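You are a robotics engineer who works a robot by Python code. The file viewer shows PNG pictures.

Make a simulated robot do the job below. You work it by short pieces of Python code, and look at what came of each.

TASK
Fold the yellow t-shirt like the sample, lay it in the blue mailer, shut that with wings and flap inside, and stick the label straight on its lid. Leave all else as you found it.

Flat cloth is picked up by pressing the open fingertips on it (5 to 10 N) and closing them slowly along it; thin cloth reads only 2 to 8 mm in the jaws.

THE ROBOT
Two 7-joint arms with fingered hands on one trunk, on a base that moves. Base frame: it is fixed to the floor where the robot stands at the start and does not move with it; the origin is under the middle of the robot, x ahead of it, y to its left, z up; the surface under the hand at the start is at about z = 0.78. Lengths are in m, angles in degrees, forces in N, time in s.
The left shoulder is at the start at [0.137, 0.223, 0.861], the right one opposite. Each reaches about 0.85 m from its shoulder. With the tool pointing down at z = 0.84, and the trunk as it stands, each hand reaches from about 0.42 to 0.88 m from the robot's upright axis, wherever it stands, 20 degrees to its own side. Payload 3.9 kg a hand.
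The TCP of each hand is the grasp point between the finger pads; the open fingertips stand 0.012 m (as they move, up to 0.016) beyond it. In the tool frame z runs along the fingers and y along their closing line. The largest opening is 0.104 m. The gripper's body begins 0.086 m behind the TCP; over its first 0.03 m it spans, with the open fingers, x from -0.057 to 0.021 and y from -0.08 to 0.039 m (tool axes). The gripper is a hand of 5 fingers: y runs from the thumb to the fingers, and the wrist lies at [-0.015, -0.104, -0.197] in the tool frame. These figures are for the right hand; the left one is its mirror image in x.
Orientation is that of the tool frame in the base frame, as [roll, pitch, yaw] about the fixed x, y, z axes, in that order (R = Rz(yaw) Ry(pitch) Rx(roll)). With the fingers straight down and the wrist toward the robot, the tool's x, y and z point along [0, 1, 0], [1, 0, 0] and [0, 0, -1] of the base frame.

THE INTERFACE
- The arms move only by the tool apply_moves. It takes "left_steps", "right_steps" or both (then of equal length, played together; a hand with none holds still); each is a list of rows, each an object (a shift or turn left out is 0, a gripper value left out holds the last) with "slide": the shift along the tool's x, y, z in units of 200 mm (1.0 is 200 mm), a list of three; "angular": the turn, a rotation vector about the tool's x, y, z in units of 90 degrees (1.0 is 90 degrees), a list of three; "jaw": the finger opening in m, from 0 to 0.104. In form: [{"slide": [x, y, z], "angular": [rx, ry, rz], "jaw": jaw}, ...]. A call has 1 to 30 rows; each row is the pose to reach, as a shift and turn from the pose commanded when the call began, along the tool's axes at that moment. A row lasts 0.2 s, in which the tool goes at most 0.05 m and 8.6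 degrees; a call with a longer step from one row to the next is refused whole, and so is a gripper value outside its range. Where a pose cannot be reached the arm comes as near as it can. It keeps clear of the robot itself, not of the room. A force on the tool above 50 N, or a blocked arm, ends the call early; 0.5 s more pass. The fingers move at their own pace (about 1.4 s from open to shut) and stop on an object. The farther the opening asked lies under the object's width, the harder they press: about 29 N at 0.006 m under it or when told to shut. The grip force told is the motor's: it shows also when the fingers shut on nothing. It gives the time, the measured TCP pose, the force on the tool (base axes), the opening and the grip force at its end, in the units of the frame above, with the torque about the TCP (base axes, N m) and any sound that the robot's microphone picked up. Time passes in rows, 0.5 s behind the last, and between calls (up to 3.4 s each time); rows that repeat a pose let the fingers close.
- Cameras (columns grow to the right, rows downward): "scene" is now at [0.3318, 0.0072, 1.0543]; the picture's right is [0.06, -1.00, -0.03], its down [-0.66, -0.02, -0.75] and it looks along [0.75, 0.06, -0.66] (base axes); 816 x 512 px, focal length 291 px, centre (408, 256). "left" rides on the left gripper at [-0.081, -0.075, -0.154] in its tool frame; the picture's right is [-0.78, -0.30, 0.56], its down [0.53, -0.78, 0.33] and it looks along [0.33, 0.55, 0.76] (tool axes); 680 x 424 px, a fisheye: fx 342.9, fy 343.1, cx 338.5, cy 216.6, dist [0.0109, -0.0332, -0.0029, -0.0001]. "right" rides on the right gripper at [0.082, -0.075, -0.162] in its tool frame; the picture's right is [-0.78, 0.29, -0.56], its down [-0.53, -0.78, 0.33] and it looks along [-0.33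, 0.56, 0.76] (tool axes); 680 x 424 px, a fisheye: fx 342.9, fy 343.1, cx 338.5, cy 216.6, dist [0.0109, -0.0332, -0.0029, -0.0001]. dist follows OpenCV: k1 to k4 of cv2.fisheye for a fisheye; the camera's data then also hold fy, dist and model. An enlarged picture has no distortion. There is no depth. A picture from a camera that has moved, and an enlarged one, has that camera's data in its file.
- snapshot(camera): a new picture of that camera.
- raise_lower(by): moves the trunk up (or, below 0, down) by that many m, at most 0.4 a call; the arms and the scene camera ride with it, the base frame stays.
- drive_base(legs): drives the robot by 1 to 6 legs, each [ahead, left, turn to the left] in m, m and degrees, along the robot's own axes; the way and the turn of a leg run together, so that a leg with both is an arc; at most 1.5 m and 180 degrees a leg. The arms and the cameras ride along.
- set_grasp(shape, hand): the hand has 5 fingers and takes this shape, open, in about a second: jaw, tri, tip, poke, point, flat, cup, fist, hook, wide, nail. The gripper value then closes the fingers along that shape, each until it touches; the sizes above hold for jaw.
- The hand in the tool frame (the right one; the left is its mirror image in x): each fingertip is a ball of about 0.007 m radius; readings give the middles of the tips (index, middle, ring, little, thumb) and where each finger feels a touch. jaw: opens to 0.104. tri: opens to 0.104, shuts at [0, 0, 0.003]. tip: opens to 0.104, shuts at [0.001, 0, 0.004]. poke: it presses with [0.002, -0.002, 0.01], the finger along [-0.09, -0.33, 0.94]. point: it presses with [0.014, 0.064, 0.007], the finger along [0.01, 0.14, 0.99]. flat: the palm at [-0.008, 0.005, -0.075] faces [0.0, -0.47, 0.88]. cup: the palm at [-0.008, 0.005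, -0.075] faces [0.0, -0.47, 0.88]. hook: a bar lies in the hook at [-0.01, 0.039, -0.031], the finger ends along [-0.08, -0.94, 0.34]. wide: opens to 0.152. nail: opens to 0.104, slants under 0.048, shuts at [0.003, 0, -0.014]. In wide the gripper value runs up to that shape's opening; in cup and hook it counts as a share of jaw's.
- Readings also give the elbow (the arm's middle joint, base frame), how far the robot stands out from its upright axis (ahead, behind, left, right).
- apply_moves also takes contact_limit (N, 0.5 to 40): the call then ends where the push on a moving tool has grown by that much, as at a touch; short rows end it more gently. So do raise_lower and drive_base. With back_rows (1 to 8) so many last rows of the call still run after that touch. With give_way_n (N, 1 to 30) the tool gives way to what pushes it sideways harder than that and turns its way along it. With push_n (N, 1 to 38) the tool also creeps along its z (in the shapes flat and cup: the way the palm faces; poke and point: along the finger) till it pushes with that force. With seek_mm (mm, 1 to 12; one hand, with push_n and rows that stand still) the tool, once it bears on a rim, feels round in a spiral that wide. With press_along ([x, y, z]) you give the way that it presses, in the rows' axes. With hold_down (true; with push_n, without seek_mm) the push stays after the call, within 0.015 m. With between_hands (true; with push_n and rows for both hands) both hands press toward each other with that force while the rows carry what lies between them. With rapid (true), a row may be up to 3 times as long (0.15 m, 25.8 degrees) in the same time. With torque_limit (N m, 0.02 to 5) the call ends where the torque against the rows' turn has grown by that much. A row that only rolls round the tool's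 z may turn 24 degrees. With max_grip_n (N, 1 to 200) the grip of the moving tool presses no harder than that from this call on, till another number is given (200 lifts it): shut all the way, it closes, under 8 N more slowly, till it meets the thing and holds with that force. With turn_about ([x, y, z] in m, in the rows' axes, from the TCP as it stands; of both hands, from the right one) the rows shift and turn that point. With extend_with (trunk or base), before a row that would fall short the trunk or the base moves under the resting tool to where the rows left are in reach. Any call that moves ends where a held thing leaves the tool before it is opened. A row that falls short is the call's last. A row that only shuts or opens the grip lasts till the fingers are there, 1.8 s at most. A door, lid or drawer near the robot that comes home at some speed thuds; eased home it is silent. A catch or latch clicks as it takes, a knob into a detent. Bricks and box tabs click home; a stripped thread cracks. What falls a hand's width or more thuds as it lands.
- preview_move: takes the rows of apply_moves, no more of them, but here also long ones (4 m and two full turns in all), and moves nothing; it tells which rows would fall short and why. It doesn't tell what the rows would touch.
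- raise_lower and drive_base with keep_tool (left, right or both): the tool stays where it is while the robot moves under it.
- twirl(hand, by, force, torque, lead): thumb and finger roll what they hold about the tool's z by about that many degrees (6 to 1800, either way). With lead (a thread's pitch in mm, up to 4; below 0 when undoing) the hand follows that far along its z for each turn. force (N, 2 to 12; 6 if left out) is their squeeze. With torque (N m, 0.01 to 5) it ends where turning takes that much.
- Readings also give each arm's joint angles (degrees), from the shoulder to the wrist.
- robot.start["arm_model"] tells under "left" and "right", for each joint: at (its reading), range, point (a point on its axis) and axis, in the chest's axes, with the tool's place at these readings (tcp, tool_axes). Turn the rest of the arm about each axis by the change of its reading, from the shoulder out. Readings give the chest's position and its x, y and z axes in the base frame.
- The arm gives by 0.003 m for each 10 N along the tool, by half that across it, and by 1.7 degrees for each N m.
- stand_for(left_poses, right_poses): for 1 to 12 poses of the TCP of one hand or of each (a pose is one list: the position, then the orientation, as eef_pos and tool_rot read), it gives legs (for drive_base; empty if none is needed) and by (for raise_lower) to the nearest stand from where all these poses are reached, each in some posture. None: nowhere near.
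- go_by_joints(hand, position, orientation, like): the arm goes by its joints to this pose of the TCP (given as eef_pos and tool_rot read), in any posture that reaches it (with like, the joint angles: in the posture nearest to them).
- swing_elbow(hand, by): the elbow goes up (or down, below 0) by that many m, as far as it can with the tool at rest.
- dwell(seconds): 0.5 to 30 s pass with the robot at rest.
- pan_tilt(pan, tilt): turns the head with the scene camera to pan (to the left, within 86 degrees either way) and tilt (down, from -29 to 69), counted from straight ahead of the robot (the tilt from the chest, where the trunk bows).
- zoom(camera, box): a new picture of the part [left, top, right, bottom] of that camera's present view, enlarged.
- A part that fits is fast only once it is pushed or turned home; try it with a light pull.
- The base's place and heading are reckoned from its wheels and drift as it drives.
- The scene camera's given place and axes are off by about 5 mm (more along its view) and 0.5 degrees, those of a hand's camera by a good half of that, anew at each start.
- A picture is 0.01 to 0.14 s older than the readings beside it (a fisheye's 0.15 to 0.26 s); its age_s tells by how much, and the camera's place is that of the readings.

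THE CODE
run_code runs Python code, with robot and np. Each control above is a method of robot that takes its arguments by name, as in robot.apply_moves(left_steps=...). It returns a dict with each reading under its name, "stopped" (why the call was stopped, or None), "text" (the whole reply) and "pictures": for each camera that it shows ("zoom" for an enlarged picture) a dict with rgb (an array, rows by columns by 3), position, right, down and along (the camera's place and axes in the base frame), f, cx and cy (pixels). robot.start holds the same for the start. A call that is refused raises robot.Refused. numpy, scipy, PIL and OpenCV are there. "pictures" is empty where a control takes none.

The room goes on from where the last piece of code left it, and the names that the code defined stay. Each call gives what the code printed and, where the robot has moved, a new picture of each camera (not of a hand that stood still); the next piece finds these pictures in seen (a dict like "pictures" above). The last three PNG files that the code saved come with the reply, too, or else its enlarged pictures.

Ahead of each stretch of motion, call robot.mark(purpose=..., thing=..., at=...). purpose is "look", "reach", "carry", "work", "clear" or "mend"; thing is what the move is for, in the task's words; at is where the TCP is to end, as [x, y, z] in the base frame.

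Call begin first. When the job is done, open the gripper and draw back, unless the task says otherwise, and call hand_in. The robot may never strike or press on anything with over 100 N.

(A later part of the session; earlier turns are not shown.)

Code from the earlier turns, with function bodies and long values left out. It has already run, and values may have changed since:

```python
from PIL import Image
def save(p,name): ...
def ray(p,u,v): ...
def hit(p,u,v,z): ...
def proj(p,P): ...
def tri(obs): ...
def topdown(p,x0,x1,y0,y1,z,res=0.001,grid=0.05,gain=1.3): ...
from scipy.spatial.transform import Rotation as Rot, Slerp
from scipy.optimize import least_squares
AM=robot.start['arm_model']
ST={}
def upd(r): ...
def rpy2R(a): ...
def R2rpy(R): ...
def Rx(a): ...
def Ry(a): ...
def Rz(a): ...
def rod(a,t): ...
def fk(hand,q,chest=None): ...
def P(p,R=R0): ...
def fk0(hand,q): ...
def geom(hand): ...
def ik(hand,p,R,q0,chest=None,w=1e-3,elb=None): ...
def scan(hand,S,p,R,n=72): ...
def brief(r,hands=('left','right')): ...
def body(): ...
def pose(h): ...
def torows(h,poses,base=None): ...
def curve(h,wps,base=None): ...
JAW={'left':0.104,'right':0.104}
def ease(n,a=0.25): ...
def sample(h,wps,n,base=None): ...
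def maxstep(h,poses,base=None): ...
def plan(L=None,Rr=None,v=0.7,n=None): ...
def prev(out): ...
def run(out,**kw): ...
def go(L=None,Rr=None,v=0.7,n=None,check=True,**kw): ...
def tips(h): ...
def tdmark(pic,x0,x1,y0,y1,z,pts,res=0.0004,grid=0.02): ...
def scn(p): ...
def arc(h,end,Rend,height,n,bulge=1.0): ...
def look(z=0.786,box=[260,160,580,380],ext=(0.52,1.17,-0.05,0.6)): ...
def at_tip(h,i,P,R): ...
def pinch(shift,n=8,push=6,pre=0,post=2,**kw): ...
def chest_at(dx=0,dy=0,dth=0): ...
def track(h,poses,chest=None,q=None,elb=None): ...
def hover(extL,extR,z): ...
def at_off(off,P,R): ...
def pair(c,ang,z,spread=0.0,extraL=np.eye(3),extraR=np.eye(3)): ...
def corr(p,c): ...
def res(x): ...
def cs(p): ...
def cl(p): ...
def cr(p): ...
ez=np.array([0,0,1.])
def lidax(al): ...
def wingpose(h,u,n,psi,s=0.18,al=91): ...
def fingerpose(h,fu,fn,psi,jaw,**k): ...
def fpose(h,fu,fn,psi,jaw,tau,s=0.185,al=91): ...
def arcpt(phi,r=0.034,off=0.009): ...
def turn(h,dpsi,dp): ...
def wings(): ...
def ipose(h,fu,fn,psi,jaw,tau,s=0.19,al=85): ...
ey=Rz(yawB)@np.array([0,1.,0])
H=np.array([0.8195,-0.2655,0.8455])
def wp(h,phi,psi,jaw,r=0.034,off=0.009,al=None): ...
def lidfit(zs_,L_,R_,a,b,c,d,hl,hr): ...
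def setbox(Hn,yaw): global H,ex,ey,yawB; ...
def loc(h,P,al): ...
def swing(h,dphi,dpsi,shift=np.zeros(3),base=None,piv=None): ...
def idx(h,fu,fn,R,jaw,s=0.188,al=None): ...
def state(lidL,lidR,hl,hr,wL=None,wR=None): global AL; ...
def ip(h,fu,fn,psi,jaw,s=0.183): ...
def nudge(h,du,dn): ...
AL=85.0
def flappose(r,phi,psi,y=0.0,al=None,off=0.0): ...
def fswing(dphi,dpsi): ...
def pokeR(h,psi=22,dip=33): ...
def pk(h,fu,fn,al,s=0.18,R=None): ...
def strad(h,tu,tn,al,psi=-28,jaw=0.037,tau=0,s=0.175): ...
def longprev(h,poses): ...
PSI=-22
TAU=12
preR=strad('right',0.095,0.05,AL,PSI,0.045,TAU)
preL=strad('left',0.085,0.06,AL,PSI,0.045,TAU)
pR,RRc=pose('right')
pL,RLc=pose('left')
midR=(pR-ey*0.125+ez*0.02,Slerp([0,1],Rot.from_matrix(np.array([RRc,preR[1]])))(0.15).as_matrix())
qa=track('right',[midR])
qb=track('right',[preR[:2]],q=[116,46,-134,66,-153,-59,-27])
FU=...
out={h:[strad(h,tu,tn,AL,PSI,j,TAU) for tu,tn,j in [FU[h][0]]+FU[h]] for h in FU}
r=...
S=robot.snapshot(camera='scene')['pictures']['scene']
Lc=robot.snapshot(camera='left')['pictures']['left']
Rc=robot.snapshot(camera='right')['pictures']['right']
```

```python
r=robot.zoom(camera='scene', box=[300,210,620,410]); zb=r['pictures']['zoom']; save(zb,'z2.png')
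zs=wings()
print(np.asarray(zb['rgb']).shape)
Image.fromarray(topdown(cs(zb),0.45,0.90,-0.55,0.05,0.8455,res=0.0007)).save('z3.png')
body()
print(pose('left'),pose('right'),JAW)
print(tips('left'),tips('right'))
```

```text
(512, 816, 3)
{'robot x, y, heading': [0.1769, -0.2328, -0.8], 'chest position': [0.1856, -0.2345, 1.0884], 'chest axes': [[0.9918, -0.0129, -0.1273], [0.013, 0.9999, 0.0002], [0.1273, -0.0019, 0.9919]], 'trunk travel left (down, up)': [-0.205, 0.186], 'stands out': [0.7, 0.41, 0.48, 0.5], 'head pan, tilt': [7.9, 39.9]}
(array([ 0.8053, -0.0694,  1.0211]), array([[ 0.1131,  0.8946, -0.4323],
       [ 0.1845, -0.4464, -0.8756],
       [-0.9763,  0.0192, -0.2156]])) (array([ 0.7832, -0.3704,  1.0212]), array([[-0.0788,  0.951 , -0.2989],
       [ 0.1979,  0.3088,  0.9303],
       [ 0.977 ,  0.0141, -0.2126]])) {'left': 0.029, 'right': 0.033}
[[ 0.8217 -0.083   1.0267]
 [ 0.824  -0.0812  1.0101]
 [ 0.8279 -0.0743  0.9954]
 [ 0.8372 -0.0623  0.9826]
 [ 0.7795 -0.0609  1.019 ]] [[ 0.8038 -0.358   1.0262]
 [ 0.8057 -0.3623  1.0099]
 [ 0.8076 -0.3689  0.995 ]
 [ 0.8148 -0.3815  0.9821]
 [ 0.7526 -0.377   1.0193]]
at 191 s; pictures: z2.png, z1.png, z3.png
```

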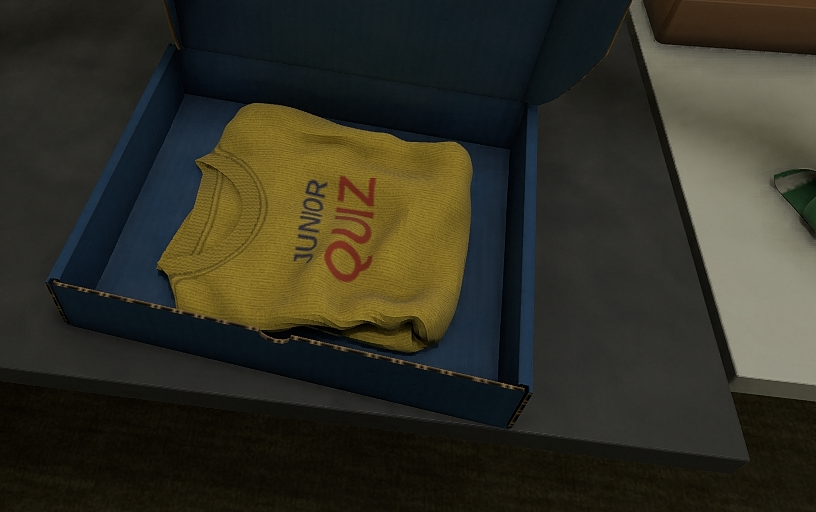

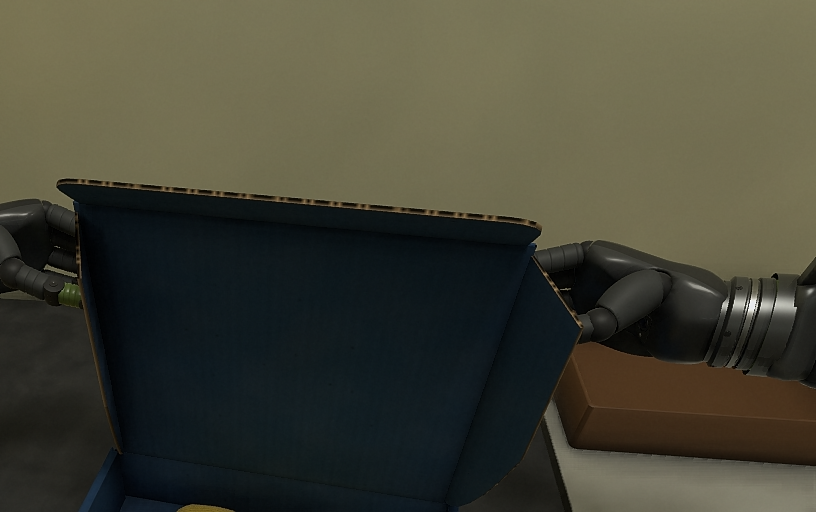

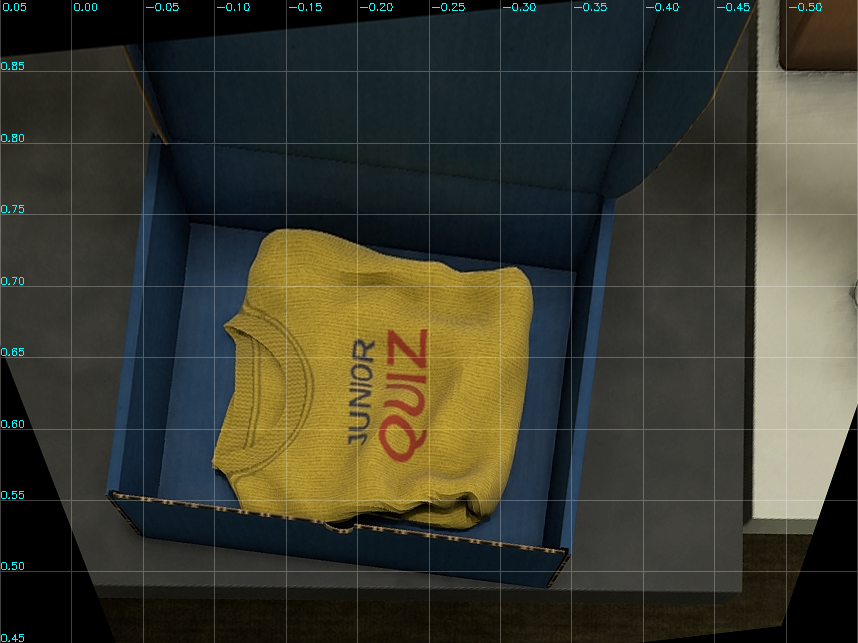

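```python
Z=cs(zs); B=cs(zb)
fl=hit(B,50,280,0.8455); fr_=hit(B,531,387,0.8455); hl=hit(B,178,48,0.8455); hr=hit(B,528,103,0.8455)
print('front',fl,fr_,np.linalg.norm(fl-fr_),'hinge',hl,hr,np.linalg.norm(hl-hr))
lidL,e1=tri([(Z,76,206),(cl(Lc),451,259)]); lidR,e2=tri([(Z,535,252),(cr(Rc),182,270)])
wL,e3=tri([(Z,76,250),(cl(Lc),471,349)]); wR,e4=tri([(Z,582,328),(cr(Rc),198,400)])
print(lidL,e1,lidR,e2,wL,e3,wR,e4)
state(lidL,lidR,hl,hr,wL,wR)
for h in('left','right'): print(h,np.round(loc(h,tips(h),AL),4))
Image.fromarray(np.asarray(Lc['rgb'])[180:424,280:600]).resize((1280,976),Image.LANCZOS).point(lambda v:min(255,int(v*1.6))).save('b.png')
Image.fromarray(np.asarray(Rc['rgb'])[180:424,70:390]).resize((1280,976),Image.LANCZOS).point(lambda v:min(255,int(v*1.6))).save('c.png')
```

```text
front [ 0.5553 -0.0267  0.8455] [ 0.5157 -0.3493  0.8455] 0.32502827166918735 hinge [ 0.8008 -0.0652  0.8455] [ 0.7628 -0.3731  0.8455] 0.3102052696844086
[ 0.7839 -0.0667  1.0898] [0.0008890575822269832, 0.0008890575822268456] [ 0.7444 -0.3675  1.0911] [0.0015393367061035353, 0.0015393367061036522] [ 0.7429 -0.0712  1.0733] [0.006610165710111968, 0.00661016571011201] [ 0.7021 -0.3956  1.0638] [0.00021733868469835612, 0.00021733868469847316]
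H [ 0.7818 -0.2191  0.8455] yaw -7.484053487379079 -7.041833902432054 AL 85.84314047171519 lat -0.00018376297832368066 len 0.24558943116134865 0.30339066697813977
left wing [-0.0092  0.0407  0.2313] 102.73542028385056
right wing [0.0341 0.0408 0.2218] 50.0841934450031
left [[-0.0109 -0.0354  0.1791]
 [-0.0088 -0.0363  0.1624]
 [-0.0015 -0.0382  0.1476]
 [ 0.0116 -0.0449  0.1342]
 [ 0.0056  0.0097  0.1747]]
right [[-0.016  -0.0524  0.1774]
 [-0.012  -0.0536  0.161 ]
 [-0.0057 -0.0552  0.1459]
 [ 0.0059 -0.0631  0.1324]
 [ 0.0093 -0.0036  0.174 ]]
at 191 s; pictures: b.png, c.png
```

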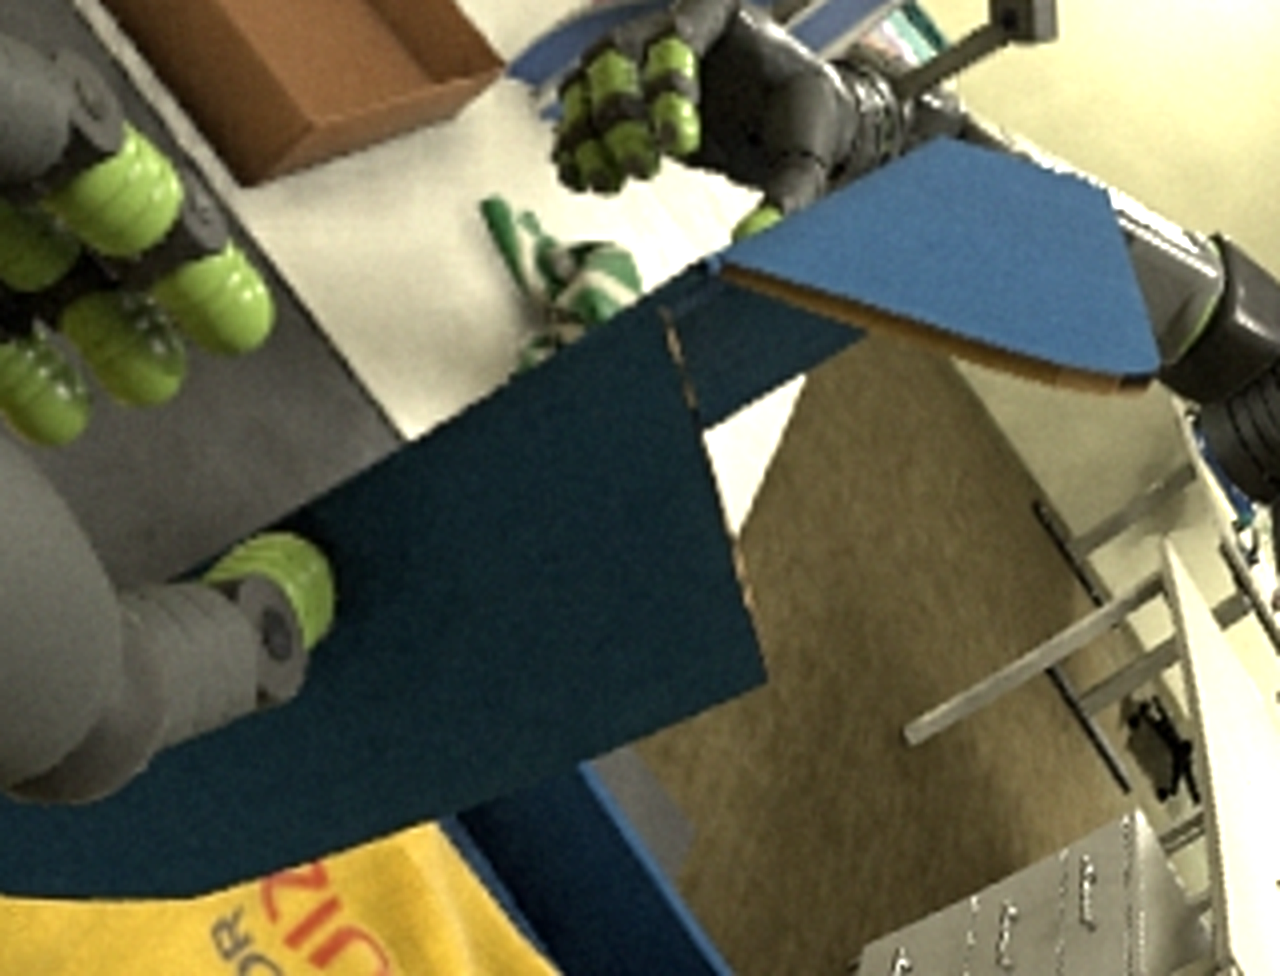

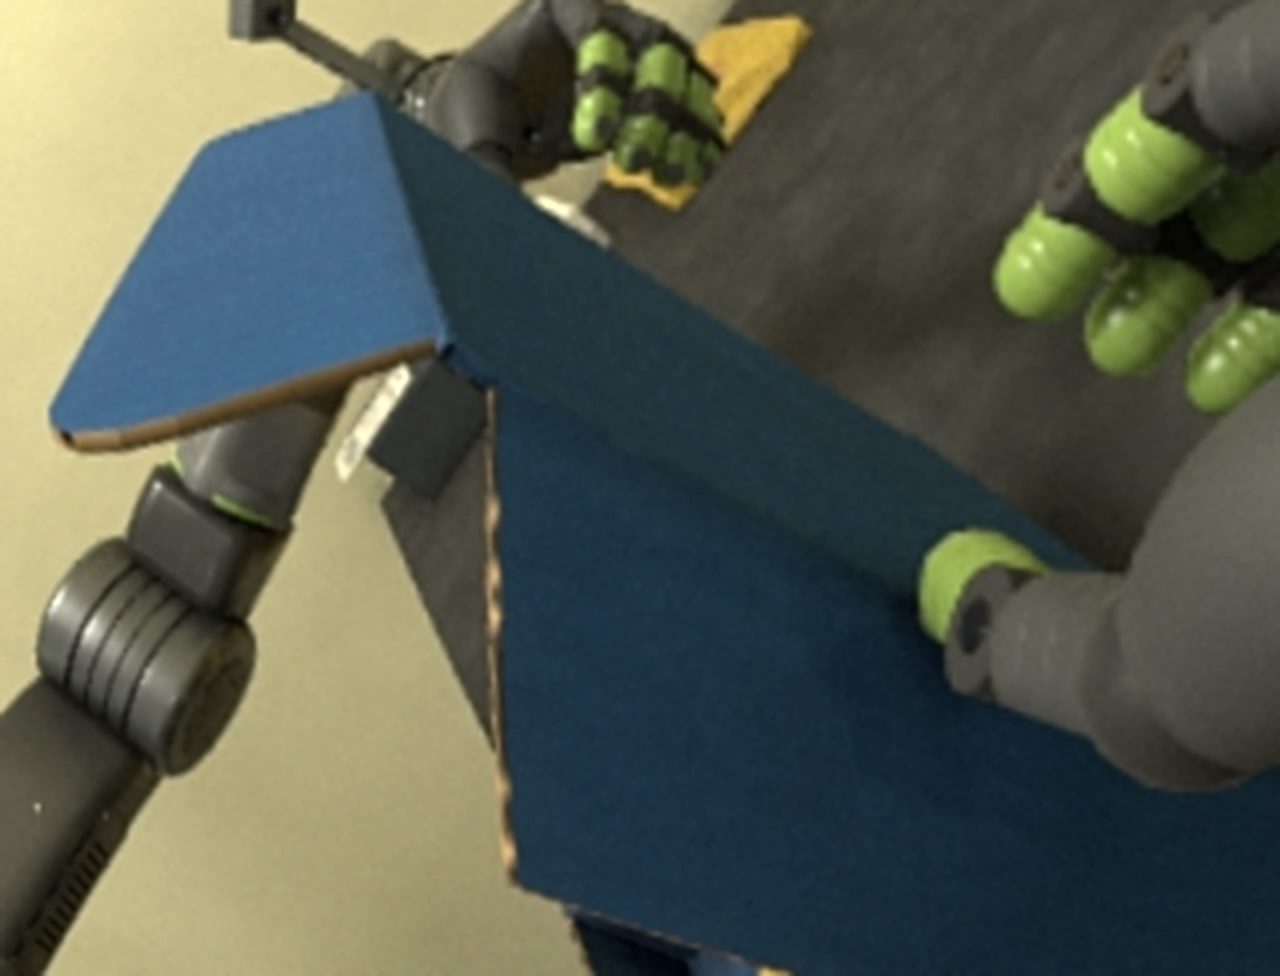

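```python
def flatR(h,al,beta,toe=0,roll=0):
    """palm inward; fingers along -n tilted by beta toward the hinge; toe>0: fingertips inward"""
    sv,nv=lidax(al); uv=ey*(1 if h=='left' else -1); b=np.radians(beta); t=np.radians(toe)
    D0=-nv*np.cos(b)-sv*np.sin(b); N0=-uv
    D=D0*np.cos(t)+N0*np.sin(t); N=N0*np.cos(t)-D0*np.sin(t)
    c,s_=0.882,0.471
    y=c*D-s_*N; z=s_*D+c*N
    return np.array([np.cross(y,z),y,z]).T
def lidpt(h,u,n,s,al):
    sv,nv=lidax(al); return H+sv*s+ey*(1 if h=='left' else -1)*(0.151+u)+nv*n
MT={'left':np.array([0.011,0.106,-0.02]),'right':np.array([-0.011,0.106,-0.02])}
def flatpose(h,u,n,s,al,beta,toe=0):
    R=flatR(h,al,beta,toe); return lidpt(h,u,n,s,al)-R@MT[h],R
print({h:AM[h]['range'] for h in AM})
for beta in(35,50):
  for h in('left','right'):
    P=[flatpose(h,0.06,-0.02,0.14,86,beta)]+[flatpose(h,0.008,-0.01,0.14,al,beta) for al in(86,70,55,45,35)]
    print('beta',beta); track(h,P)
```

```text
{'left': [[-66.0, 170.0], [-23.0, 147.0], [-147.0, 147.0], [2.0, 144.0], [-164.0, 164.0], [-115.0, 115.0], [-172.0, 172.0]], 'right': [[-66.0, 170.0], [-23.0, 147.0], [-147.0, 147.0], [2.0, 144.0], [-164.0, 164.0], [-115.0, 115.0], [-172.0, 172.0]]}
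beta 35
left [ 0.744 -0.07   1.039] err 0.000 0.0 [ 61.  57. -36. 113.  70. -56. 114.] elb [0.39 0.25 0.99] wr [0.6  0.08 1.12]
left [ 0.728 -0.12   1.039] err 0.000 0.0 [ 62.  51. -38. 118.  60. -61. 124.] elb [0.41 0.23 0.97] wr [0.58 0.02 1.12]
left [ 0.677 -0.114  1.013] err 0.000 0.0 [ 38.  57. -29. 132.  39. -43. 129.] elb [0.34 0.26 0.93] wr [0.51 0.03 1.05]
left [ 0.638 -0.109  0.977] err 0.000 0.0 [ 10.  50. -16. 135.  18. -24. 122.] elb [0.26 0.23 0.87] wr [0.47 0.04 0.96]
left [ 0.618 -0.106  0.948] err 0.000 0.0 [ -2.  42. -12. 131.   9.  -7. 115.] elb [0.21 0.2  0.84] wr [0.46 0.04 0.9 ]
left [ 0.603 -0.104  0.916] err 0.000 0.0 [ -7.  35. -12. 123.   4.  12. 108.] elb [0.18 0.17 0.82] wr [0.45 0.04 0.84]
beta 35
right [ 0.708 -0.354  1.039] err 0.000 0.0 [ 136.   53. -128.  129. -142.   42.    9.] elb [ 0.39 -0.71  1.21] wr [ 0.53 -0.46  1.12]
right [ 0.705 -0.301  1.039] err 0.000 0.0 [ 133.   43. -123.  128. -144.   48.   17.] elb [ 0.43 -0.67  1.22] wr [ 0.52 -0.4   1.12]
right [ 0.654 -0.295  1.013] err 0.006 4.2 [  58.   44.  -53.  140. -164.   75.  -27.] elb [ 0.42 -0.68  0.94] wr [ 0.47 -0.41  1.06]
right [ 0.615 -0.29   0.977] err 0.000 0.0 [  -5.  -22.   -9.  143. -164.   50. -125.] elb [ 0.18 -0.33  0.78] wr [ 0.42 -0.39  0.96]
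right [ 0.595 -0.288  0.948] err 0.000 0.0 [ -13.   -8.  -13.  137. -155.   24. -129.] elb [ 0.13 -0.41  0.77] wr [ 0.4  -0.39  0.9 ]
right [ 0.58  -0.286  0.916] err 0.000 0.0 [ -14.    7.  -20.  128. -154.   -2. -126.] elb [ 0.12 -0.49  0.77] wr [ 0.4  -0.39  0.84]
beta 50
left [ 0.76  -0.072  1.055] err 0.000 0.0 [ 85.  56. -56. 101.  85. -65. 116.] elb [0.42 0.25 1.05] wr [0.64 0.07 1.18]
left [ 0.743 -0.122  1.054] err 0.000 0.0 [ 86.  51. -58. 107.  79. -66. 126.] elb [0.44 0.23 1.05] wr [0.62 0.02 1.18]
left [ 0.688 -0.115  1.032] err 0.000 0.0 [ 72.  64. -55. 127.  59. -49. 136.] elb [0.38 0.27 1.03] wr [0.54 0.03 1.11]
left [ 0.644 -0.109  0.998] err 0.000 0.0 [ 47.  71. -47. 138.  23. -35. 152.] elb [0.32 0.29 1.  ] wr [0.48 0.04 1.03]
left [ 0.62  -0.106  0.97 ] err 0.000 0.0 [ 17.  66. -30. 139.  -6. -26. 159.] elb [0.27 0.28 0.95] wr [0.45 0.04 0.97]
left [ 0.601 -0.104  0.938] err 0.000 0.0 [ -4.  50. -15. 135. -22. -12. 152.] elb [0.21 0.24 0.87] wr [0.44 0.04 0.91]
beta 50
right [ 0.724 -0.356  1.055] err 0.000 0.0 [ 156.   38. -147.  117.  -98.   22.  -11.] elb [ 0.37 -0.65  1.3 ] wr [ 0.57 -0.46  1.18]
right [ 0.72  -0.303  1.054] err 0.000 0.0 [ 152.   32. -140.  117. -106.   26.    3.] elb [ 0.39 -0.62  1.31] wr [ 0.57 -0.41  1.18]
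right [ 0.665 -0.296  1.032] err 0.000 0.0 [ 139.   41. -129.  136. -149.   52.   28.] elb [ 0.42 -0.66  1.24] wr [ 0.48 -0.4   1.11]
right [ 0.621 -0.291  0.998] err 0.012 6.6 [  40.   35.  -36.  144. -164.   77.  -44.] elb [ 0.38 -0.64  0.86] wr [ 0.45 -0.41  1.05]
right [ 0.597 -0.288  0.97 ] err 0.008 2.1 [  -8.  -23.  -10.  144. -164.   52. -124.] elb [ 0.16 -0.33  0.79] wr [ 0.41 -0.39  0.96]
right [ 0.578 -0.285  0.938] err 0.000 0.0 [ -18.  -11.  -14.  141. -157.   29. -128.] elb [ 0.1  -0.39  0.78] wr [ 0.38 -0.39  0.91]
at 191 s; pictures: none, as the robot has not moved
```

```python
def chest2(dx=0,dy=0,dz=0,dth=0):
    c,A=chest_at(dx,dy,dth); return c+np.array([0,0,dz]),A
def trk(h,P,chest,q,elbs=None):
    out=[]
    for i,(p,R) in enumerate(P):
        q,ep,er,pts=ik(h,np.array(p,float),R,q,chest,elb=None if elbs is None else elbs[i])
        out.append((q,ep,er,pts))
    return out
for dx,dz in((-0.1,0),(-0.17,0),(-0.1,-0.08),(-0.15,0.08)):
  for beta in(35,):
    for h,q0 in(('right',[62,51,-38,118,-120,61,-56]),('left',[62,51,-38,118,60,-61,124])):
        P=[flatpose(h,0.008,-0.01,0.14,al,beta) for al in(86,78,70,62,55,48,42,35)]
        o=trk(h,P,chest2(dx,0,dz),np.array(q0,float))
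        print(dx,dz,beta,h)
        for (q,ep,er,pts) in o[::1]: print('   %.3f %.1f'%(ep,er),np.round(q),np.round(pts[3],2))
```

```text
-0.1 0 35 right
   0.000 0.0 [  70.   31.  -46.  106. -144.   71.  -42.] [ 0.38 -0.62  0.96]
   0.000 0.0 [  63.   34.  -47.  115. -155.   67.  -38.] [ 0.36 -0.63  0.94]
   0.002 2.0 [  55.   34.  -44.  120. -164.   63.  -40.] [ 0.33 -0.63  0.91]
   0.004 3.0 [  22.  -23.    3.  123. -164.   61. -120.] [ 0.22 -0.33  0.8 ]
   0.000 0.0 [  14.  -22.   -1.  125. -163.   50. -124.] [ 0.18 -0.33  0.79]
   0.000 0.0 [   8.  -16.   -5.  123. -155.   35. -129.] [ 0.14 -0.37  0.77]
   0.000 0.0 [   4.   -7.  -10.  120. -148.   20. -131.] [ 0.12 -0.41  0.76]
   0.000 0.0 [   4.    4.  -17.  114. -146.    2. -130.] [ 0.12 -0.48  0.76]
-0.1 0 35 left
   0.000 0.0 [ 70.  40. -41.  95.  63. -58. 109.] [0.36 0.18 0.98]
   0.000 0.0 [ 61.  44. -39. 104.  57. -49. 112.] [0.33 0.2  0.95]
   0.000 0.0 [ 51.  47. -36. 111.  48. -40. 113.] [0.3  0.22 0.93]
   0.000 0.0 [ 40.  47. -31. 115.  39. -30. 113.] [0.27 0.22 0.9 ]
   0.000 0.0 [ 30.  45. -27. 116.  32. -21. 111.] [0.24 0.21 0.87]
   0.000 0.0 [ 23.  42. -24. 114.  26. -10. 107.] [0.21 0.2  0.85]
   0.000 0.0 [ 18.  40. -24. 111.  23.   0. 104.] [0.19 0.19 0.84]
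   0.000 0.0 [ 15.  37. -24. 106.  20.  13. 100.] [0.18 0.18 0.82]
-0.17 0 35 right
   0.000 0.0 [  75.   26.  -48.   89. -141.   63.  -50.] [ 0.33 -0.59  0.98]
   0.000 0.0 [  68.   28.  -48.   98. -152.   59.  -45.] [ 0.31 -0.6   0.95]
   0.000 0.2 [  60.   30.  -47.  105. -164.   54.  -43.] [ 0.29 -0.61  0.92]
   0.003 2.3 [  33.  -22.    6.  109. -164.   56. -121.] [ 0.2  -0.34  0.82]
   0.000 0.0 [  25.  -21.    3.  111. -161.   46. -125.] [ 0.17 -0.34  0.8 ]
   0.000 0.0 [  19.  -15.   -2.  109. -152.   33. -130.] [ 0.14 -0.37  0.78]
   0.000 0.0 [  16.   -7.   -8.  107. -145.   19. -133.] [ 0.12 -0.42  0.77]
   0.000 0.0 [  16.    5.  -18.  101. -141.    0. -130.] [ 0.12 -0.48  0.76]
-0.17 0 35 left
   0.000 0.0 [ 75.  31. -42.  74.  67. -56.  96.] [0.33 0.14 0.99]
   0.000 0.0 [ 67.  35. -40.  86.  62. -47.  99.] [0.3  0.16 0.96]
   0.000 0.0 [ 58.  38. -37.  93.  56. -38.  99.] [0.27 0.18 0.93]
   0.000 0.0 [ 49.  40. -34.  98.  51. -28.  98.] [0.24 0.19 0.9 ]
   0.000 0.0 [ 42.  40. -33. 100.  47. -18.  95.] [0.22 0.19 0.88]
   0.000 0.0 [ 37.  40. -34.  99.  44.  -6.  92.] [0.2  0.19 0.87]
   0.000 0.0 [ 34.  40. -36.  96.  42.   6.  91.] [0.19 0.19 0.86]
   0.000 0.0 [ 33.  39. -39.  91.  38.  19.  90.] [0.18 0.18 0.85]
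-0.1 -0.08 35 right
   0.000 0.0 [  81.   30.  -46.  103. -136.   77.  -42.] [ 0.4  -0.61  0.94]
   0.000 0.0 [  76.   33.  -47.  113. -145.   74.  -39.] [ 0.39 -0.63  0.91]
   0.000 0.0 [  70.   35.  -48.  121. -157.   70.  -36.] [ 0.37 -0.64  0.89]
   0.004 3.2 [  60.   35.  -44.  126. -164.   66.  -40.] [ 0.35 -0.64  0.85]
   0.005 3.6 [  26.  -23.    1.  128. -164.   63. -120.] [ 0.24 -0.33  0.72]
   0.000 0.1 [  17.  -23.   -3.  130. -164.   51. -124.] [ 0.19 -0.33  0.71]
   0.000 0.0 [  11.  -17.   -6.  128. -157.   38. -128.] [ 0.16 -0.36  0.69]
   0.000 0.0 [   7.   -7.  -11.  124. -150.   21. -131.] [ 0.14 -0.41  0.68]
-0.1 -0.08 35 left
   0.000 0.0 [ 80.  37. -40.  91.  67. -66. 110.] [0.39 0.17 0.94]
   0.000 0.0 [ 72.  42. -37. 102.  61. -59. 112.] [0.36 0.2  0.91]
   0.000 0.0 [ 62.  46. -34. 111.  54. -50. 114.] [0.33 0.21 0.88]
   0.000 0.0 [ 52.  48. -31. 117.  45. -40. 115.] [0.3  0.22 0.85]
   0.000 0.0 [ 41.  48. -27. 120.  37. -31. 114.] [0.27 0.22 0.83]
   0.000 0.0 [ 32.  45. -23. 120.  30. -22. 112.] [0.24 0.21 0.8 ]
   0.000 0.0 [ 25.  43. -21. 119.  25. -12. 108.] [0.22 0.2  0.78]
   0.000 0.0 [ 20.  40. -20. 116.  21.  -0. 104.] [0.2  0.19 0.76]
-0.15 0.08 35 right
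   0.000 0.0 [  63.   27.  -47.   94. -149.   58.  -47.] [ 0.32 -0.6   1.01]
   0.000 0.0 [  56.   29.  -47.  101. -161.   53.  -43.] [ 0.3  -0.61  0.98]
   0.003 2.3 [  29.   -8.   -4.  105. -164.   54. -102.] [ 0.21 -0.41  0.87]
   0.000 0.0 [  21.  -12.   -3.  108. -164.   43. -111.] [ 0.17 -0.39  0.86]
   0.000 0.0 [  16.   -8.   -7.  107. -159.   29. -115.] [ 0.14 -0.41  0.85]
   0.000 0.0 [  12.   -1.  -13.  104. -155.   14. -116.] [ 0.12 -0.45  0.84]
   0.000 0.0 [  12.    5.  -18.   99. -154.    0. -115.] [ 0.11 -0.48  0.84]
   0.000 0.0 [  12.    9.  -23.   92. -156.  -15. -113.] [ 0.12 -0.5   0.84]
-0.15 0.08 35 left
   0.000 0.0 [ 65.  34. -44.  80.  64. -48.  98.] [0.32 0.16 1.03]
   0.000 0.0 [ 57.  38. -41.  89.  58. -39.  99.] [0.29 0.18 1.  ]
   0.000 0.0 [ 48.  40. -38.  95.  52. -29.  99.] [0.26 0.19 0.98]
   0.000 0.0 [ 40.  40. -36.  98.  47. -18.  97.] [0.23 0.19 0.96]
   0.000 0.0 [ 34.  40. -36.  97.  44.  -6.  93.] [0.21 0.19 0.94]
   0.000 0.0 [ 31.  40. -38.  94.  41.   6.  91.] [0.19 0.19 0.93]
   0.000 0.0 [ 29.  39. -40.  90.  38.  17.  90.] [0.19 0.18 0.93]
   0.000 0.0 [ 28.  37. -43.  82.  34.  31.  90.] [0.19 0.17 0.92]
at 191 s; pictures: none, as the robot has not moved
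```

```python
def ikm(h,p,R,q0,chest,elbz=None):
    m=AM[h]; rg=np.array(m['range']); lo,hi=rg[:,0],rg[:,1]; mid=(lo+hi)/2; half=(hi-lo)/2
    q0=np.clip(np.array(q0,float),lo+0.1,hi-0.1)
    def f(q):
        pp,RR,pts=fk(h,q,chest)
        return np.concatenate([(pp-p)*20,Rot.from_matrix(RR@R.T).as_rotvec()*4,0.01*np.radians(q-q0),0.05*((q-mid)/half)**4])
    s=least_squares(f,q0,bounds=(lo,hi),max_nfev=60); pp,RR,pts=fk(h,s.x,chest)
    return s.x,np.linalg.norm(pp-p),np.degrees(Rot.from_matrix(RR@R.T).magnitude()),pts
for dx,dy,dz,dth in((-0.12,0.06,0,-7),(-0.12,0.18,0,-15),(-0.12,0.1,0,-25),(-0.1,0.2,0,-5)):
    for h,q in(('right',[62,31,-38,108,-120,61,-56]),('left',[62,51,-38,118,60,-61,124])):
        ch=chest2(dx,dy,dz,dth); print(dx,dy,dz,dth,h)
        for al in(86,76,66,56,46,36):
            p,R=flatpose(h,0.008,-0.01,0.14,al,35); q,ep,er,pts=ikm(h,p,R,q,ch)
            print('   %.3f %.1f'%(ep,er),np.round(q),np.round(pts[3],2))
```

```text
-0.12 0.06 0 -7 right
   0.000 0.0 [  89.   36.  -71.   95. -129.   50.  -39.] [ 0.32 -0.62  1.05]
   0.000 0.0 [  74.   38.  -61.  107. -149.   51.  -36.] [ 0.3  -0.62  0.99]
   0.000 0.0 [  40.   17.  -25.  114. -161.   55.  -71.] [ 0.25 -0.51  0.83]
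   0.000 0.0 [  24.   -1.  -10.  117. -159.   46. -103.] [ 0.18 -0.41  0.78]
   0.000 0.0 [  15.   -2.  -10.  115. -146.   29. -123.] [ 0.14 -0.4   0.76]
   0.000 0.0 [  14.   12.  -21.  108. -129.    2. -134.] [ 0.12 -0.47  0.77]
-0.12 0.06 0 -7 left
   0.000 0.0 [ 64.  36. -33.  97.  53. -64. 113.] [0.39 0.19 0.95]
   0.000 0.0 [ 48.  31. -19. 108.  42. -62. 107.] [0.35 0.18 0.88]
   0.000 0.0 [ 35.  26. -11. 115.  37. -53.  97.] [0.3  0.16 0.83]
   0.000 0.0 [ 23.  24.  -8. 118.  36. -38.  88.] [0.25 0.15 0.8 ]
   0.000 0.0 [ 15.  26. -11. 116.  38. -17.  79.] [0.21 0.17 0.79]
   0.000 0.0 [ 12.  32. -19. 109.  38.   6.  76.] [0.2 0.2 0.8]
-0.12 0.18 0 -15 right
   0.000 0.0 [  86.   35.  -64.   82. -111.   46.  -67.] [ 0.26 -0.52  1.04]
   0.000 0.0 [  77.   41.  -63.   95. -126.   36.  -58.] [ 0.22 -0.54  1.  ]
   0.000 0.0 [  50.   31.  -33.  103. -138.   40.  -76.] [ 0.19 -0.49  0.88]
   0.000 0.0 [  33.   19.  -16.  106. -136.   37. -102.] [ 0.16 -0.42  0.81]
   0.000 0.0 [  26.   23.  -20.  105. -124.   17. -118.] [ 0.12 -0.43  0.8 ]
   0.000 0.0 [  35.   39.  -47.   98. -114.  -18. -120.] [ 0.12 -0.5   0.85]
-0.12 0.18 0 -15 left
   0.000 0.0 [ 61.  26. -28. 100.  36. -73. 121.] [0.44 0.21 0.92]
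   0.000 0.0 [ 47.  19. -18. 111.  23. -70. 112.] [0.4  0.19 0.86]
   0.000 0.0 [ 35.  16. -15. 117.  16. -59. 105.] [0.34 0.18 0.81]
   0.000 0.0 [ 24.  14. -14. 120.  10. -43. 101.] [0.29 0.19 0.78]
   0.000 0.0 [ 15.  13. -14. 118.   6. -23.  96.] [0.24 0.2  0.77]
   0.000 0.0 [  9.  12. -14. 111.   8.  -2.  86.] [0.21 0.2  0.76]
-0.12 0.1 0 -25 right
   0.000 0.0 [  93.   14.  -76.   74. -114.   41.  -58.] [ 0.26 -0.55  1.06]
   0.000 0.0 [  84.   19.  -72.   88. -136.   37.  -47.] [ 0.24 -0.57  1.01]
   0.000 0.0 [  56.   12.  -45.   96. -150.   42.  -70.] [ 0.21 -0.51  0.88]
   0.000 0.0 [  38.    2.  -29.  100. -149.   37.  -99.] [ 0.16 -0.43  0.81]
   0.000 0.0 [  30.    3.  -29.   99. -136.   21. -120.] [ 0.13 -0.42  0.79]
   0.000 0.0 [  36.   16.  -50.   93. -119.   -9. -127.] [ 0.12 -0.5   0.81]
-0.12 0.1 0 -25 left
   0.000 0.0 [ 45.  51. -11. 112.  49. -71. 121.] [0.43 0.21 0.93]
   0.000 0.0 [ 30.  39.   4. 122.  38. -69. 111.] [0.39 0.18 0.86]
   0.000 0.0 [ 18.  28.  12. 128.  32. -60.  99.] [0.33 0.15 0.8 ]
   0.000 0.0 [  7.  22.  14. 130.  31. -42.  89.] [0.26 0.15 0.78]
   0.000 0.0 [ -3.  21.  11. 127.  32. -20.  81.] [0.21 0.17 0.78]
   0.000 0.0 [ -9.  25.   5. 120.  32.   4.  76.] [0.2  0.2  0.79]
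-0.1 0.2 0 -5 right
   0.000 0.0 [  76.   54.  -54.   97. -112.   49.  -63.] [ 0.27 -0.53  1.02]
   0.000 0.0 [  62.   58.  -45.  108. -127.   40.  -58.] [ 0.23 -0.55  0.99]
   0.000 0.0 [  33.   41.  -12.  115. -135.   44.  -78.] [ 0.2  -0.48  0.87]
   0.000 0.0 [  19.   25.    2.  117. -131.   40. -103.] [ 0.17 -0.41  0.8 ]
   0.000 0.0 [  11.   30.   -3.  115. -120.   17. -118.] [ 0.12 -0.43  0.8 ]
   0.000 0.0 [  14.   49.  -28.  108. -114.  -20. -119.] [ 0.12 -0.51  0.87]
-0.1 0.2 0 -5 left
   0.000 0.0 [ 67.  14. -38.  93.  34. -70. 122.] [0.44 0.22 0.94]
   0.000 0.0 [ 54.  11. -32. 104.  21. -66. 116.] [0.4  0.21 0.88]
   0.000 0.0 [ 42.  10. -30. 111.  12. -56. 112.] [0.35 0.21 0.83]
   0.000 0.0 [ 31.  10. -30. 114.   3. -41. 108.] [0.3  0.21 0.79]
   0.000 0.0 [ 22.   8. -28. 112.  -3. -23. 103.] [0.25 0.21 0.77]
   0.000 0.0 [ 15.   6. -26. 105.  -0.  -2.  91.] [0.21 0.2  0.76]
at 191 s; pictures: none, as the robot has not moved
```

```python
for beta,toe in((85,8),(70,8)):
  for dx,dy,dz,dth in((0,0,0,0),(-0.1,0.06,0.12,-7)):
    for h,q in(('right',[120,40,-110,100,-100,61,-20]),('left',[100,51,-70,100,90,-70,124])):
        ch=chest2(dx,dy,dz,dth); print('beta',beta,dx,dy,dz,dth,h)
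        for al in(86,72,58,45,34,24):
            p,R=flatpose(h,0.008,0.018,0.165,al,beta,toe); q,ep,er,pts=ikm(h,p,R,q,ch)
            print('   %.3f %.1f'%(ep,er),np.round(q),np.round(pts[3],2),np.round(pts[5],2))
```

```text
beta 85 0 0 0 0 right
   0.000 0.0 [116.  40. -86.  85. -64.  75. -38.] [ 0.47 -0.66  1.17] [ 0.68 -0.46  1.26]
   0.000 0.0 [112.  50. -81. 111. -81.  67. -25.] [ 0.43 -0.7   1.15] [ 0.58 -0.45  1.23]
   0.000 0.0 [ 106.   56.  -78.  133. -104.   63.  -11.] [ 0.41 -0.72  1.12] [ 0.49 -0.44  1.18]
   0.015 3.8 [  79.   54.  -59.  144. -125.   72.  -13.] [ 0.41 -0.72  1.03] [ 0.45 -0.43  1.12]
   0.045 10.0 [  27.   32.  -20.  144. -140.   75.  -56.] [ 0.33 -0.63  0.82] [ 0.45 -0.45  1.04]
   0.037 9.2 [ -15.   -5.   -6.  144. -144.   51. -114.] [ 0.12 -0.43  0.77] [ 0.38 -0.43  0.92]
beta 85 0 0 0 0 left
   0.000 0.0 [111.  38. -80.  66. 120. -89. 116.] [0.49 0.17 1.15] [0.74 0.04 1.26]
   0.000 0.0 [106.  54. -76.  97. 112. -74. 122.] [0.43 0.24 1.12] [0.64 0.05 1.23]
   0.000 0.0 [ 98.  69. -71. 120. 101. -59. 124.] [0.36 0.28 1.09] [0.55 0.07 1.18]
   0.000 0.0 [ 82.  81. -67. 135.  85. -40. 126.] [0.3  0.31 1.07] [0.49 0.07 1.11]
   0.000 0.0 [ 62.  89. -65. 143.  53. -21. 139.] [0.25 0.31 1.08] [0.44 0.08 1.04]
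   0.006 1.9 [ 128.   94. -147.  144.   -1.  -12.  172.] [0.23 0.31 1.06] [0.41 0.09 0.99]
beta 85 -0.1 0.06 0.12 -7 right
   0.000 0.0 [101.  21. -86.  48. -65.  75. -68.] [ 0.39 -0.54  1.23] [ 0.68 -0.46  1.26]
   0.000 0.0 [ 95.  38. -81.  85. -83.  59. -52.] [ 0.33 -0.62  1.2 ] [ 0.58 -0.45  1.23]
   0.000 0.0 [  85.   48.  -79.  108. -109.   48.  -38.] [ 0.29 -0.66  1.16] [ 0.49 -0.44  1.18]
   0.000 0.0 [  53.   48.  -55.  121. -137.   50.  -39.] [ 0.23 -0.66  1.05] [ 0.42 -0.43  1.11]
   0.000 0.0 [  14.   22.  -19.  125. -148.   56.  -78.] [ 0.13 -0.53  0.9 ] [ 0.38 -0.42  1.04]
   0.000 0.0 [  -0.    9.  -10.  121. -142.   43. -108.] [ 0.06 -0.45  0.88] [ 0.35 -0.42  0.98]
beta 85 -0.1 0.06 0.12 -7 left
   0.000 0.0 [ 97.  30. -73.  48. 108. -84. 106.] [0.46 0.15 1.21] [0.74 0.04 1.26]
   0.000 0.0 [ 87.  48. -70.  85.  99. -66. 116.] [0.41 0.24 1.17] [0.64 0.05 1.23]
   0.000 0.0 [ 70.  59. -60. 108.  81. -53. 123.] [0.35 0.29 1.13] [0.55 0.07 1.18]
   0.000 0.0 [ 34.  57. -31. 120.  60. -48. 119.] [0.29 0.29 1.04] [0.49 0.07 1.11]
   0.000 0.0 [  9.  44. -12. 124.  51. -42. 102.] [0.21 0.26 0.96] [0.44 0.08 1.04]
   0.000 0.0 [ -2.  40. -12. 120.  51. -25.  86.] [0.16 0.25 0.95] [0.41 0.08 0.98]
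beta 70 0 0 0 0 right
   0.000 0.0 [114.  47. -83. 103. -79.  67. -32.] [ 0.44 -0.69  1.15] [ 0.61 -0.45  1.24]
   0.000 0.0 [ 108.   54.  -79.  126. -101.   62.  -17.] [ 0.42 -0.72  1.13] [ 0.52 -0.44  1.2 ]
   0.002 0.4 [  93.   57.  -72.  144. -128.   67.   -7.] [ 0.41 -0.73  1.08] [ 0.45 -0.43  1.13]
   0.041 8.8 [  32.   33.  -22.  144. -142.   74.  -53.] [ 0.35 -0.63  0.84] [ 0.45 -0.45  1.06]
   0.036 9.1 [ -12.   -5.   -6.  144. -144.   49. -117.] [ 0.13 -0.42  0.77] [ 0.39 -0.43  0.93]
   0.011 3.0 [ -26.   -3.  -10.  144. -139.   31. -132.] [ 0.06 -0.44  0.8 ] [ 0.34 -0.42  0.89]
beta 70 0 0 0 0 left
   0.000 0.0 [105.  49. -73.  87. 110. -77. 118.] [0.46 0.22 1.12] [0.68 0.05 1.24]
   0.000 0.0 [ 98.  63. -69. 112. 101. -61. 122.] [0.39 0.27 1.09] [0.59 0.06 1.2 ]
   0.000 0.0 [ 83.  77. -64. 131.  86. -43. 125.] [0.32 0.3  1.07] [0.51 0.07 1.13]
   0.000 0.0 [ 11.  65.   0. 142.  66. -43. 115.] [0.26 0.29 0.95] [0.45 0.08 1.06]
   0.000 0.0 [-11.  49.   9. 143.  63. -35.  90.] [0.18 0.24 0.88] [0.42 0.08 0.98]
   0.000 0.0 [-23.  58.   0. 138.  62.  -4.  78.] [0.16 0.26 0.92] [0.4  0.08 0.91]
beta 70 -0.1 0.06 0.12 -7 right
   0.000 0.0 [ 97.  33. -83.  75. -79.  59. -59.] [ 0.35 -0.6   1.21] [ 0.61 -0.45  1.24]
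   0.000 0.0 [  89.   45.  -80.  101. -103.   47.  -44.] [ 0.3  -0.65  1.17] [ 0.52 -0.44  1.2 ]
   0.000 0.0 [  61.   48.  -59.  118. -135.   48.  -39.] [ 0.25 -0.66  1.07] [ 0.44 -0.43  1.13]
   0.000 0.0 [  17.   21.  -18.  124. -147.   54.  -80.] [ 0.14 -0.52  0.9 ] [ 0.39 -0.42  1.06]
   0.000 0.0 [   1.    9.  -10.  121. -140.   40. -111.] [ 0.07 -0.45  0.88] [ 0.35 -0.42  0.98]
   0.000 0.0 [  -2.   21.  -20.  113. -126.   13. -126.] [ 0.05 -0.51  0.89] [ 0.34 -0.42  0.91]
beta 70 -0.1 0.06 0.12 -7 left
   0.000 0.0 [ 89.  42. -68.  74.  98. -69. 111.] [0.43 0.21 1.17] [0.68 0.05 1.24]
   0.000 0.0 [ 74.  55. -60. 100.  84. -54. 119.] [0.37 0.27 1.13] [0.59 0.06 1.2 ]
   0.000 0.0 [ 41.  55. -33. 117.  62. -48. 118.] [0.31 0.28 1.05] [0.51 0.07 1.13]
   0.000 0.0 [ 12.  43. -13. 123.  50. -41. 101.] [0.22 0.25 0.97] [0.45 0.08 1.06]
   0.000 0.0 [ -0.  41. -13. 120.  51. -21.  84.] [0.17 0.25 0.95] [0.42 0.08 0.98]
   0.000 0.0 [ -0.  47. -26. 112.  49.   6.  80.] [0.17 0.27 0.97] [0.4  0.08 0.91]
at 191 s; pictures: none, as the robot has not moved
```

```python
pl,Rl=pose('left'); pr,Rr_=pose('right')
tl=pl+ey*0.085+ez*0.01; tr=pr-ey*0.10+ez*0.01
robot.mark(purpose='mend',thing='blue mailer',at=[float(x) for x in tr])
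r=go(L=[(tl,Rl,None)],Rr=[(tr,Rr_,None)],v=0.5)
r=robot.set_grasp(shape='flat',hand='left'); upd(r)
r=robot.set_grasp(shape='flat',hand='right'); brief(r)
print(ST['left_fingertips'],ST['right_fingertips'])
```

```text
t 192.4 stopped: None
  left [0.816, 0.0107, 1.0305] [174.9, 77.5, 59.1] F [4.7, 0.4, 0.2] gap 0.03 grip 0.1 elb [0.517, 0.136, 1.056] q [89.4, 30.2, -53.1, 16.9, 137.4, -94.1, -6.7]
  right [0.7703, -0.4642, 1.0305] [176.2, -77.7, 111.3] F [-0.1, 0.7, 0.0] gap 0.0331 grip 0.1 elb [0.437, -0.696, 1.146] q [116.3, 48.4, -132.5, 64.1, -156.2, -62.2, -24.4]
  * left joints allow a turn about the tool's z of: [0.0, -40.0]
  * right joints allow a turn about the tool's z of: [20.0, -60.0]
t 194.2 stopped: None
  left [0.8159, 0.0107, 1.0308] [174.9, 77.5, 59.1] F [4.6, 0.7, 0.1] gap 0.0 grip 0.1 elb [0.517, 0.136, 1.056] q [89.3, 30.2, -53.1, 17.0, 137.5, -94.1, -6.7]
  right [0.7703, -0.4642, 1.0305] [176.2, -77.7, 111.3] F [0.1, 0.5, 0.1] gap 0.096 grip 0.0 elb [0.437, -0.696, 1.146] q [116.3, 48.4, -132.5, 64.1, -156.2, -62.2, -24.4]
[[-0.0123, 0.0965, -0.0252], [0.0112, 0.1062, -0.0192], [0.0326, 0.0981, -0.0244], [0.0559, 0.0749, -0.0352], [-0.0407, 0.0559, -0.0469]] [[0.0116, 0.0903, -0.0186], [-0.0106, 0.1042, -0.0165], [-0.0322, 0.0945, -0.0201], [-0.0539, 0.0726, -0.0316], [0.0466, 0.0534, -0.0476]]
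at 194 s; pictures: scene, right, left
```

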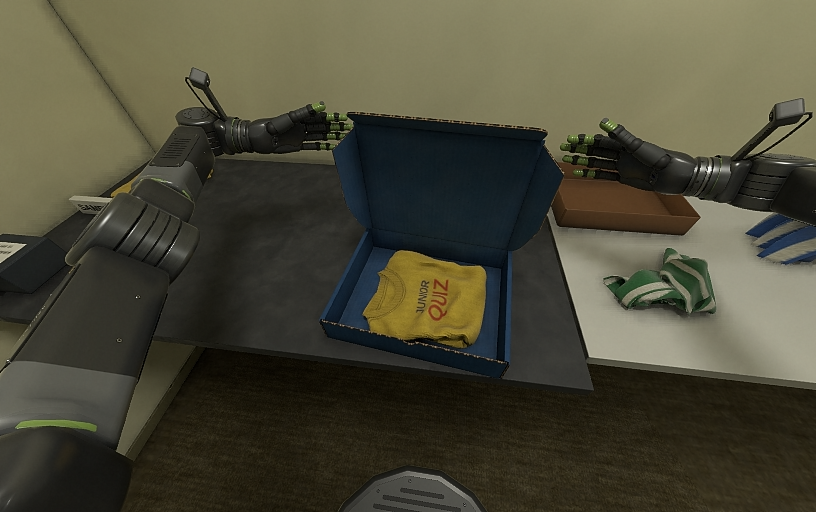

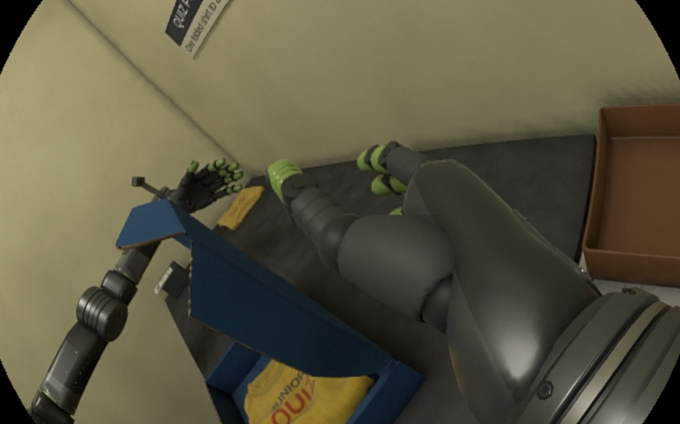

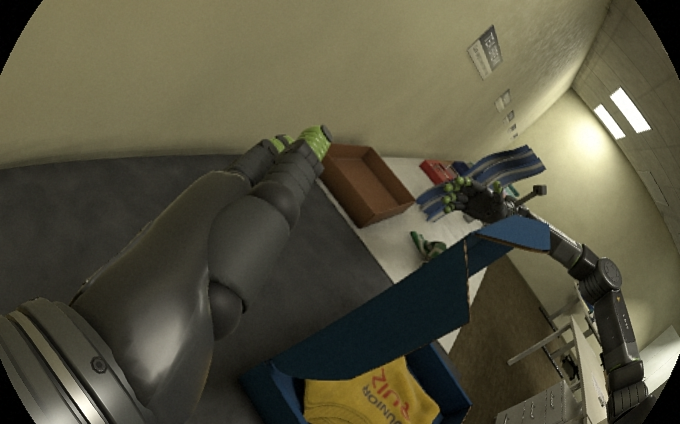

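```python
r=robot.zoom(camera='scene', box=[540,100,720,213]); a=r['pictures']['zoom']; Image.fromarray(np.asarray(a['rgb'])).point(lambda v:min(255,int(v*1.7))).save('a.png')
r=robot.zoom(camera='right', box=[150,140,270,215]); b=r['pictures']['zoom']; Image.fromarray(np.asarray(b['rgb'])).point(lambda v:min(255,int(v*1.7))).save('b.png')
r=robot.zoom(camera='scene', box=[210,70,390,183]); c=r['pictures']['zoom']; Image.fromarray(np.asarray(c['rgb'])).point(lambda v:min(255,int(v*1.7))).save('c.png')
print({k:r[k] for k in r if 'fingertips' in k or 'gap' in k})
print(r['text'][:1500])
```

```text
{}
4.53 times; it has an f, cx and cy of its own
at 194 s; pictures: a.png, b.png, c.png
```

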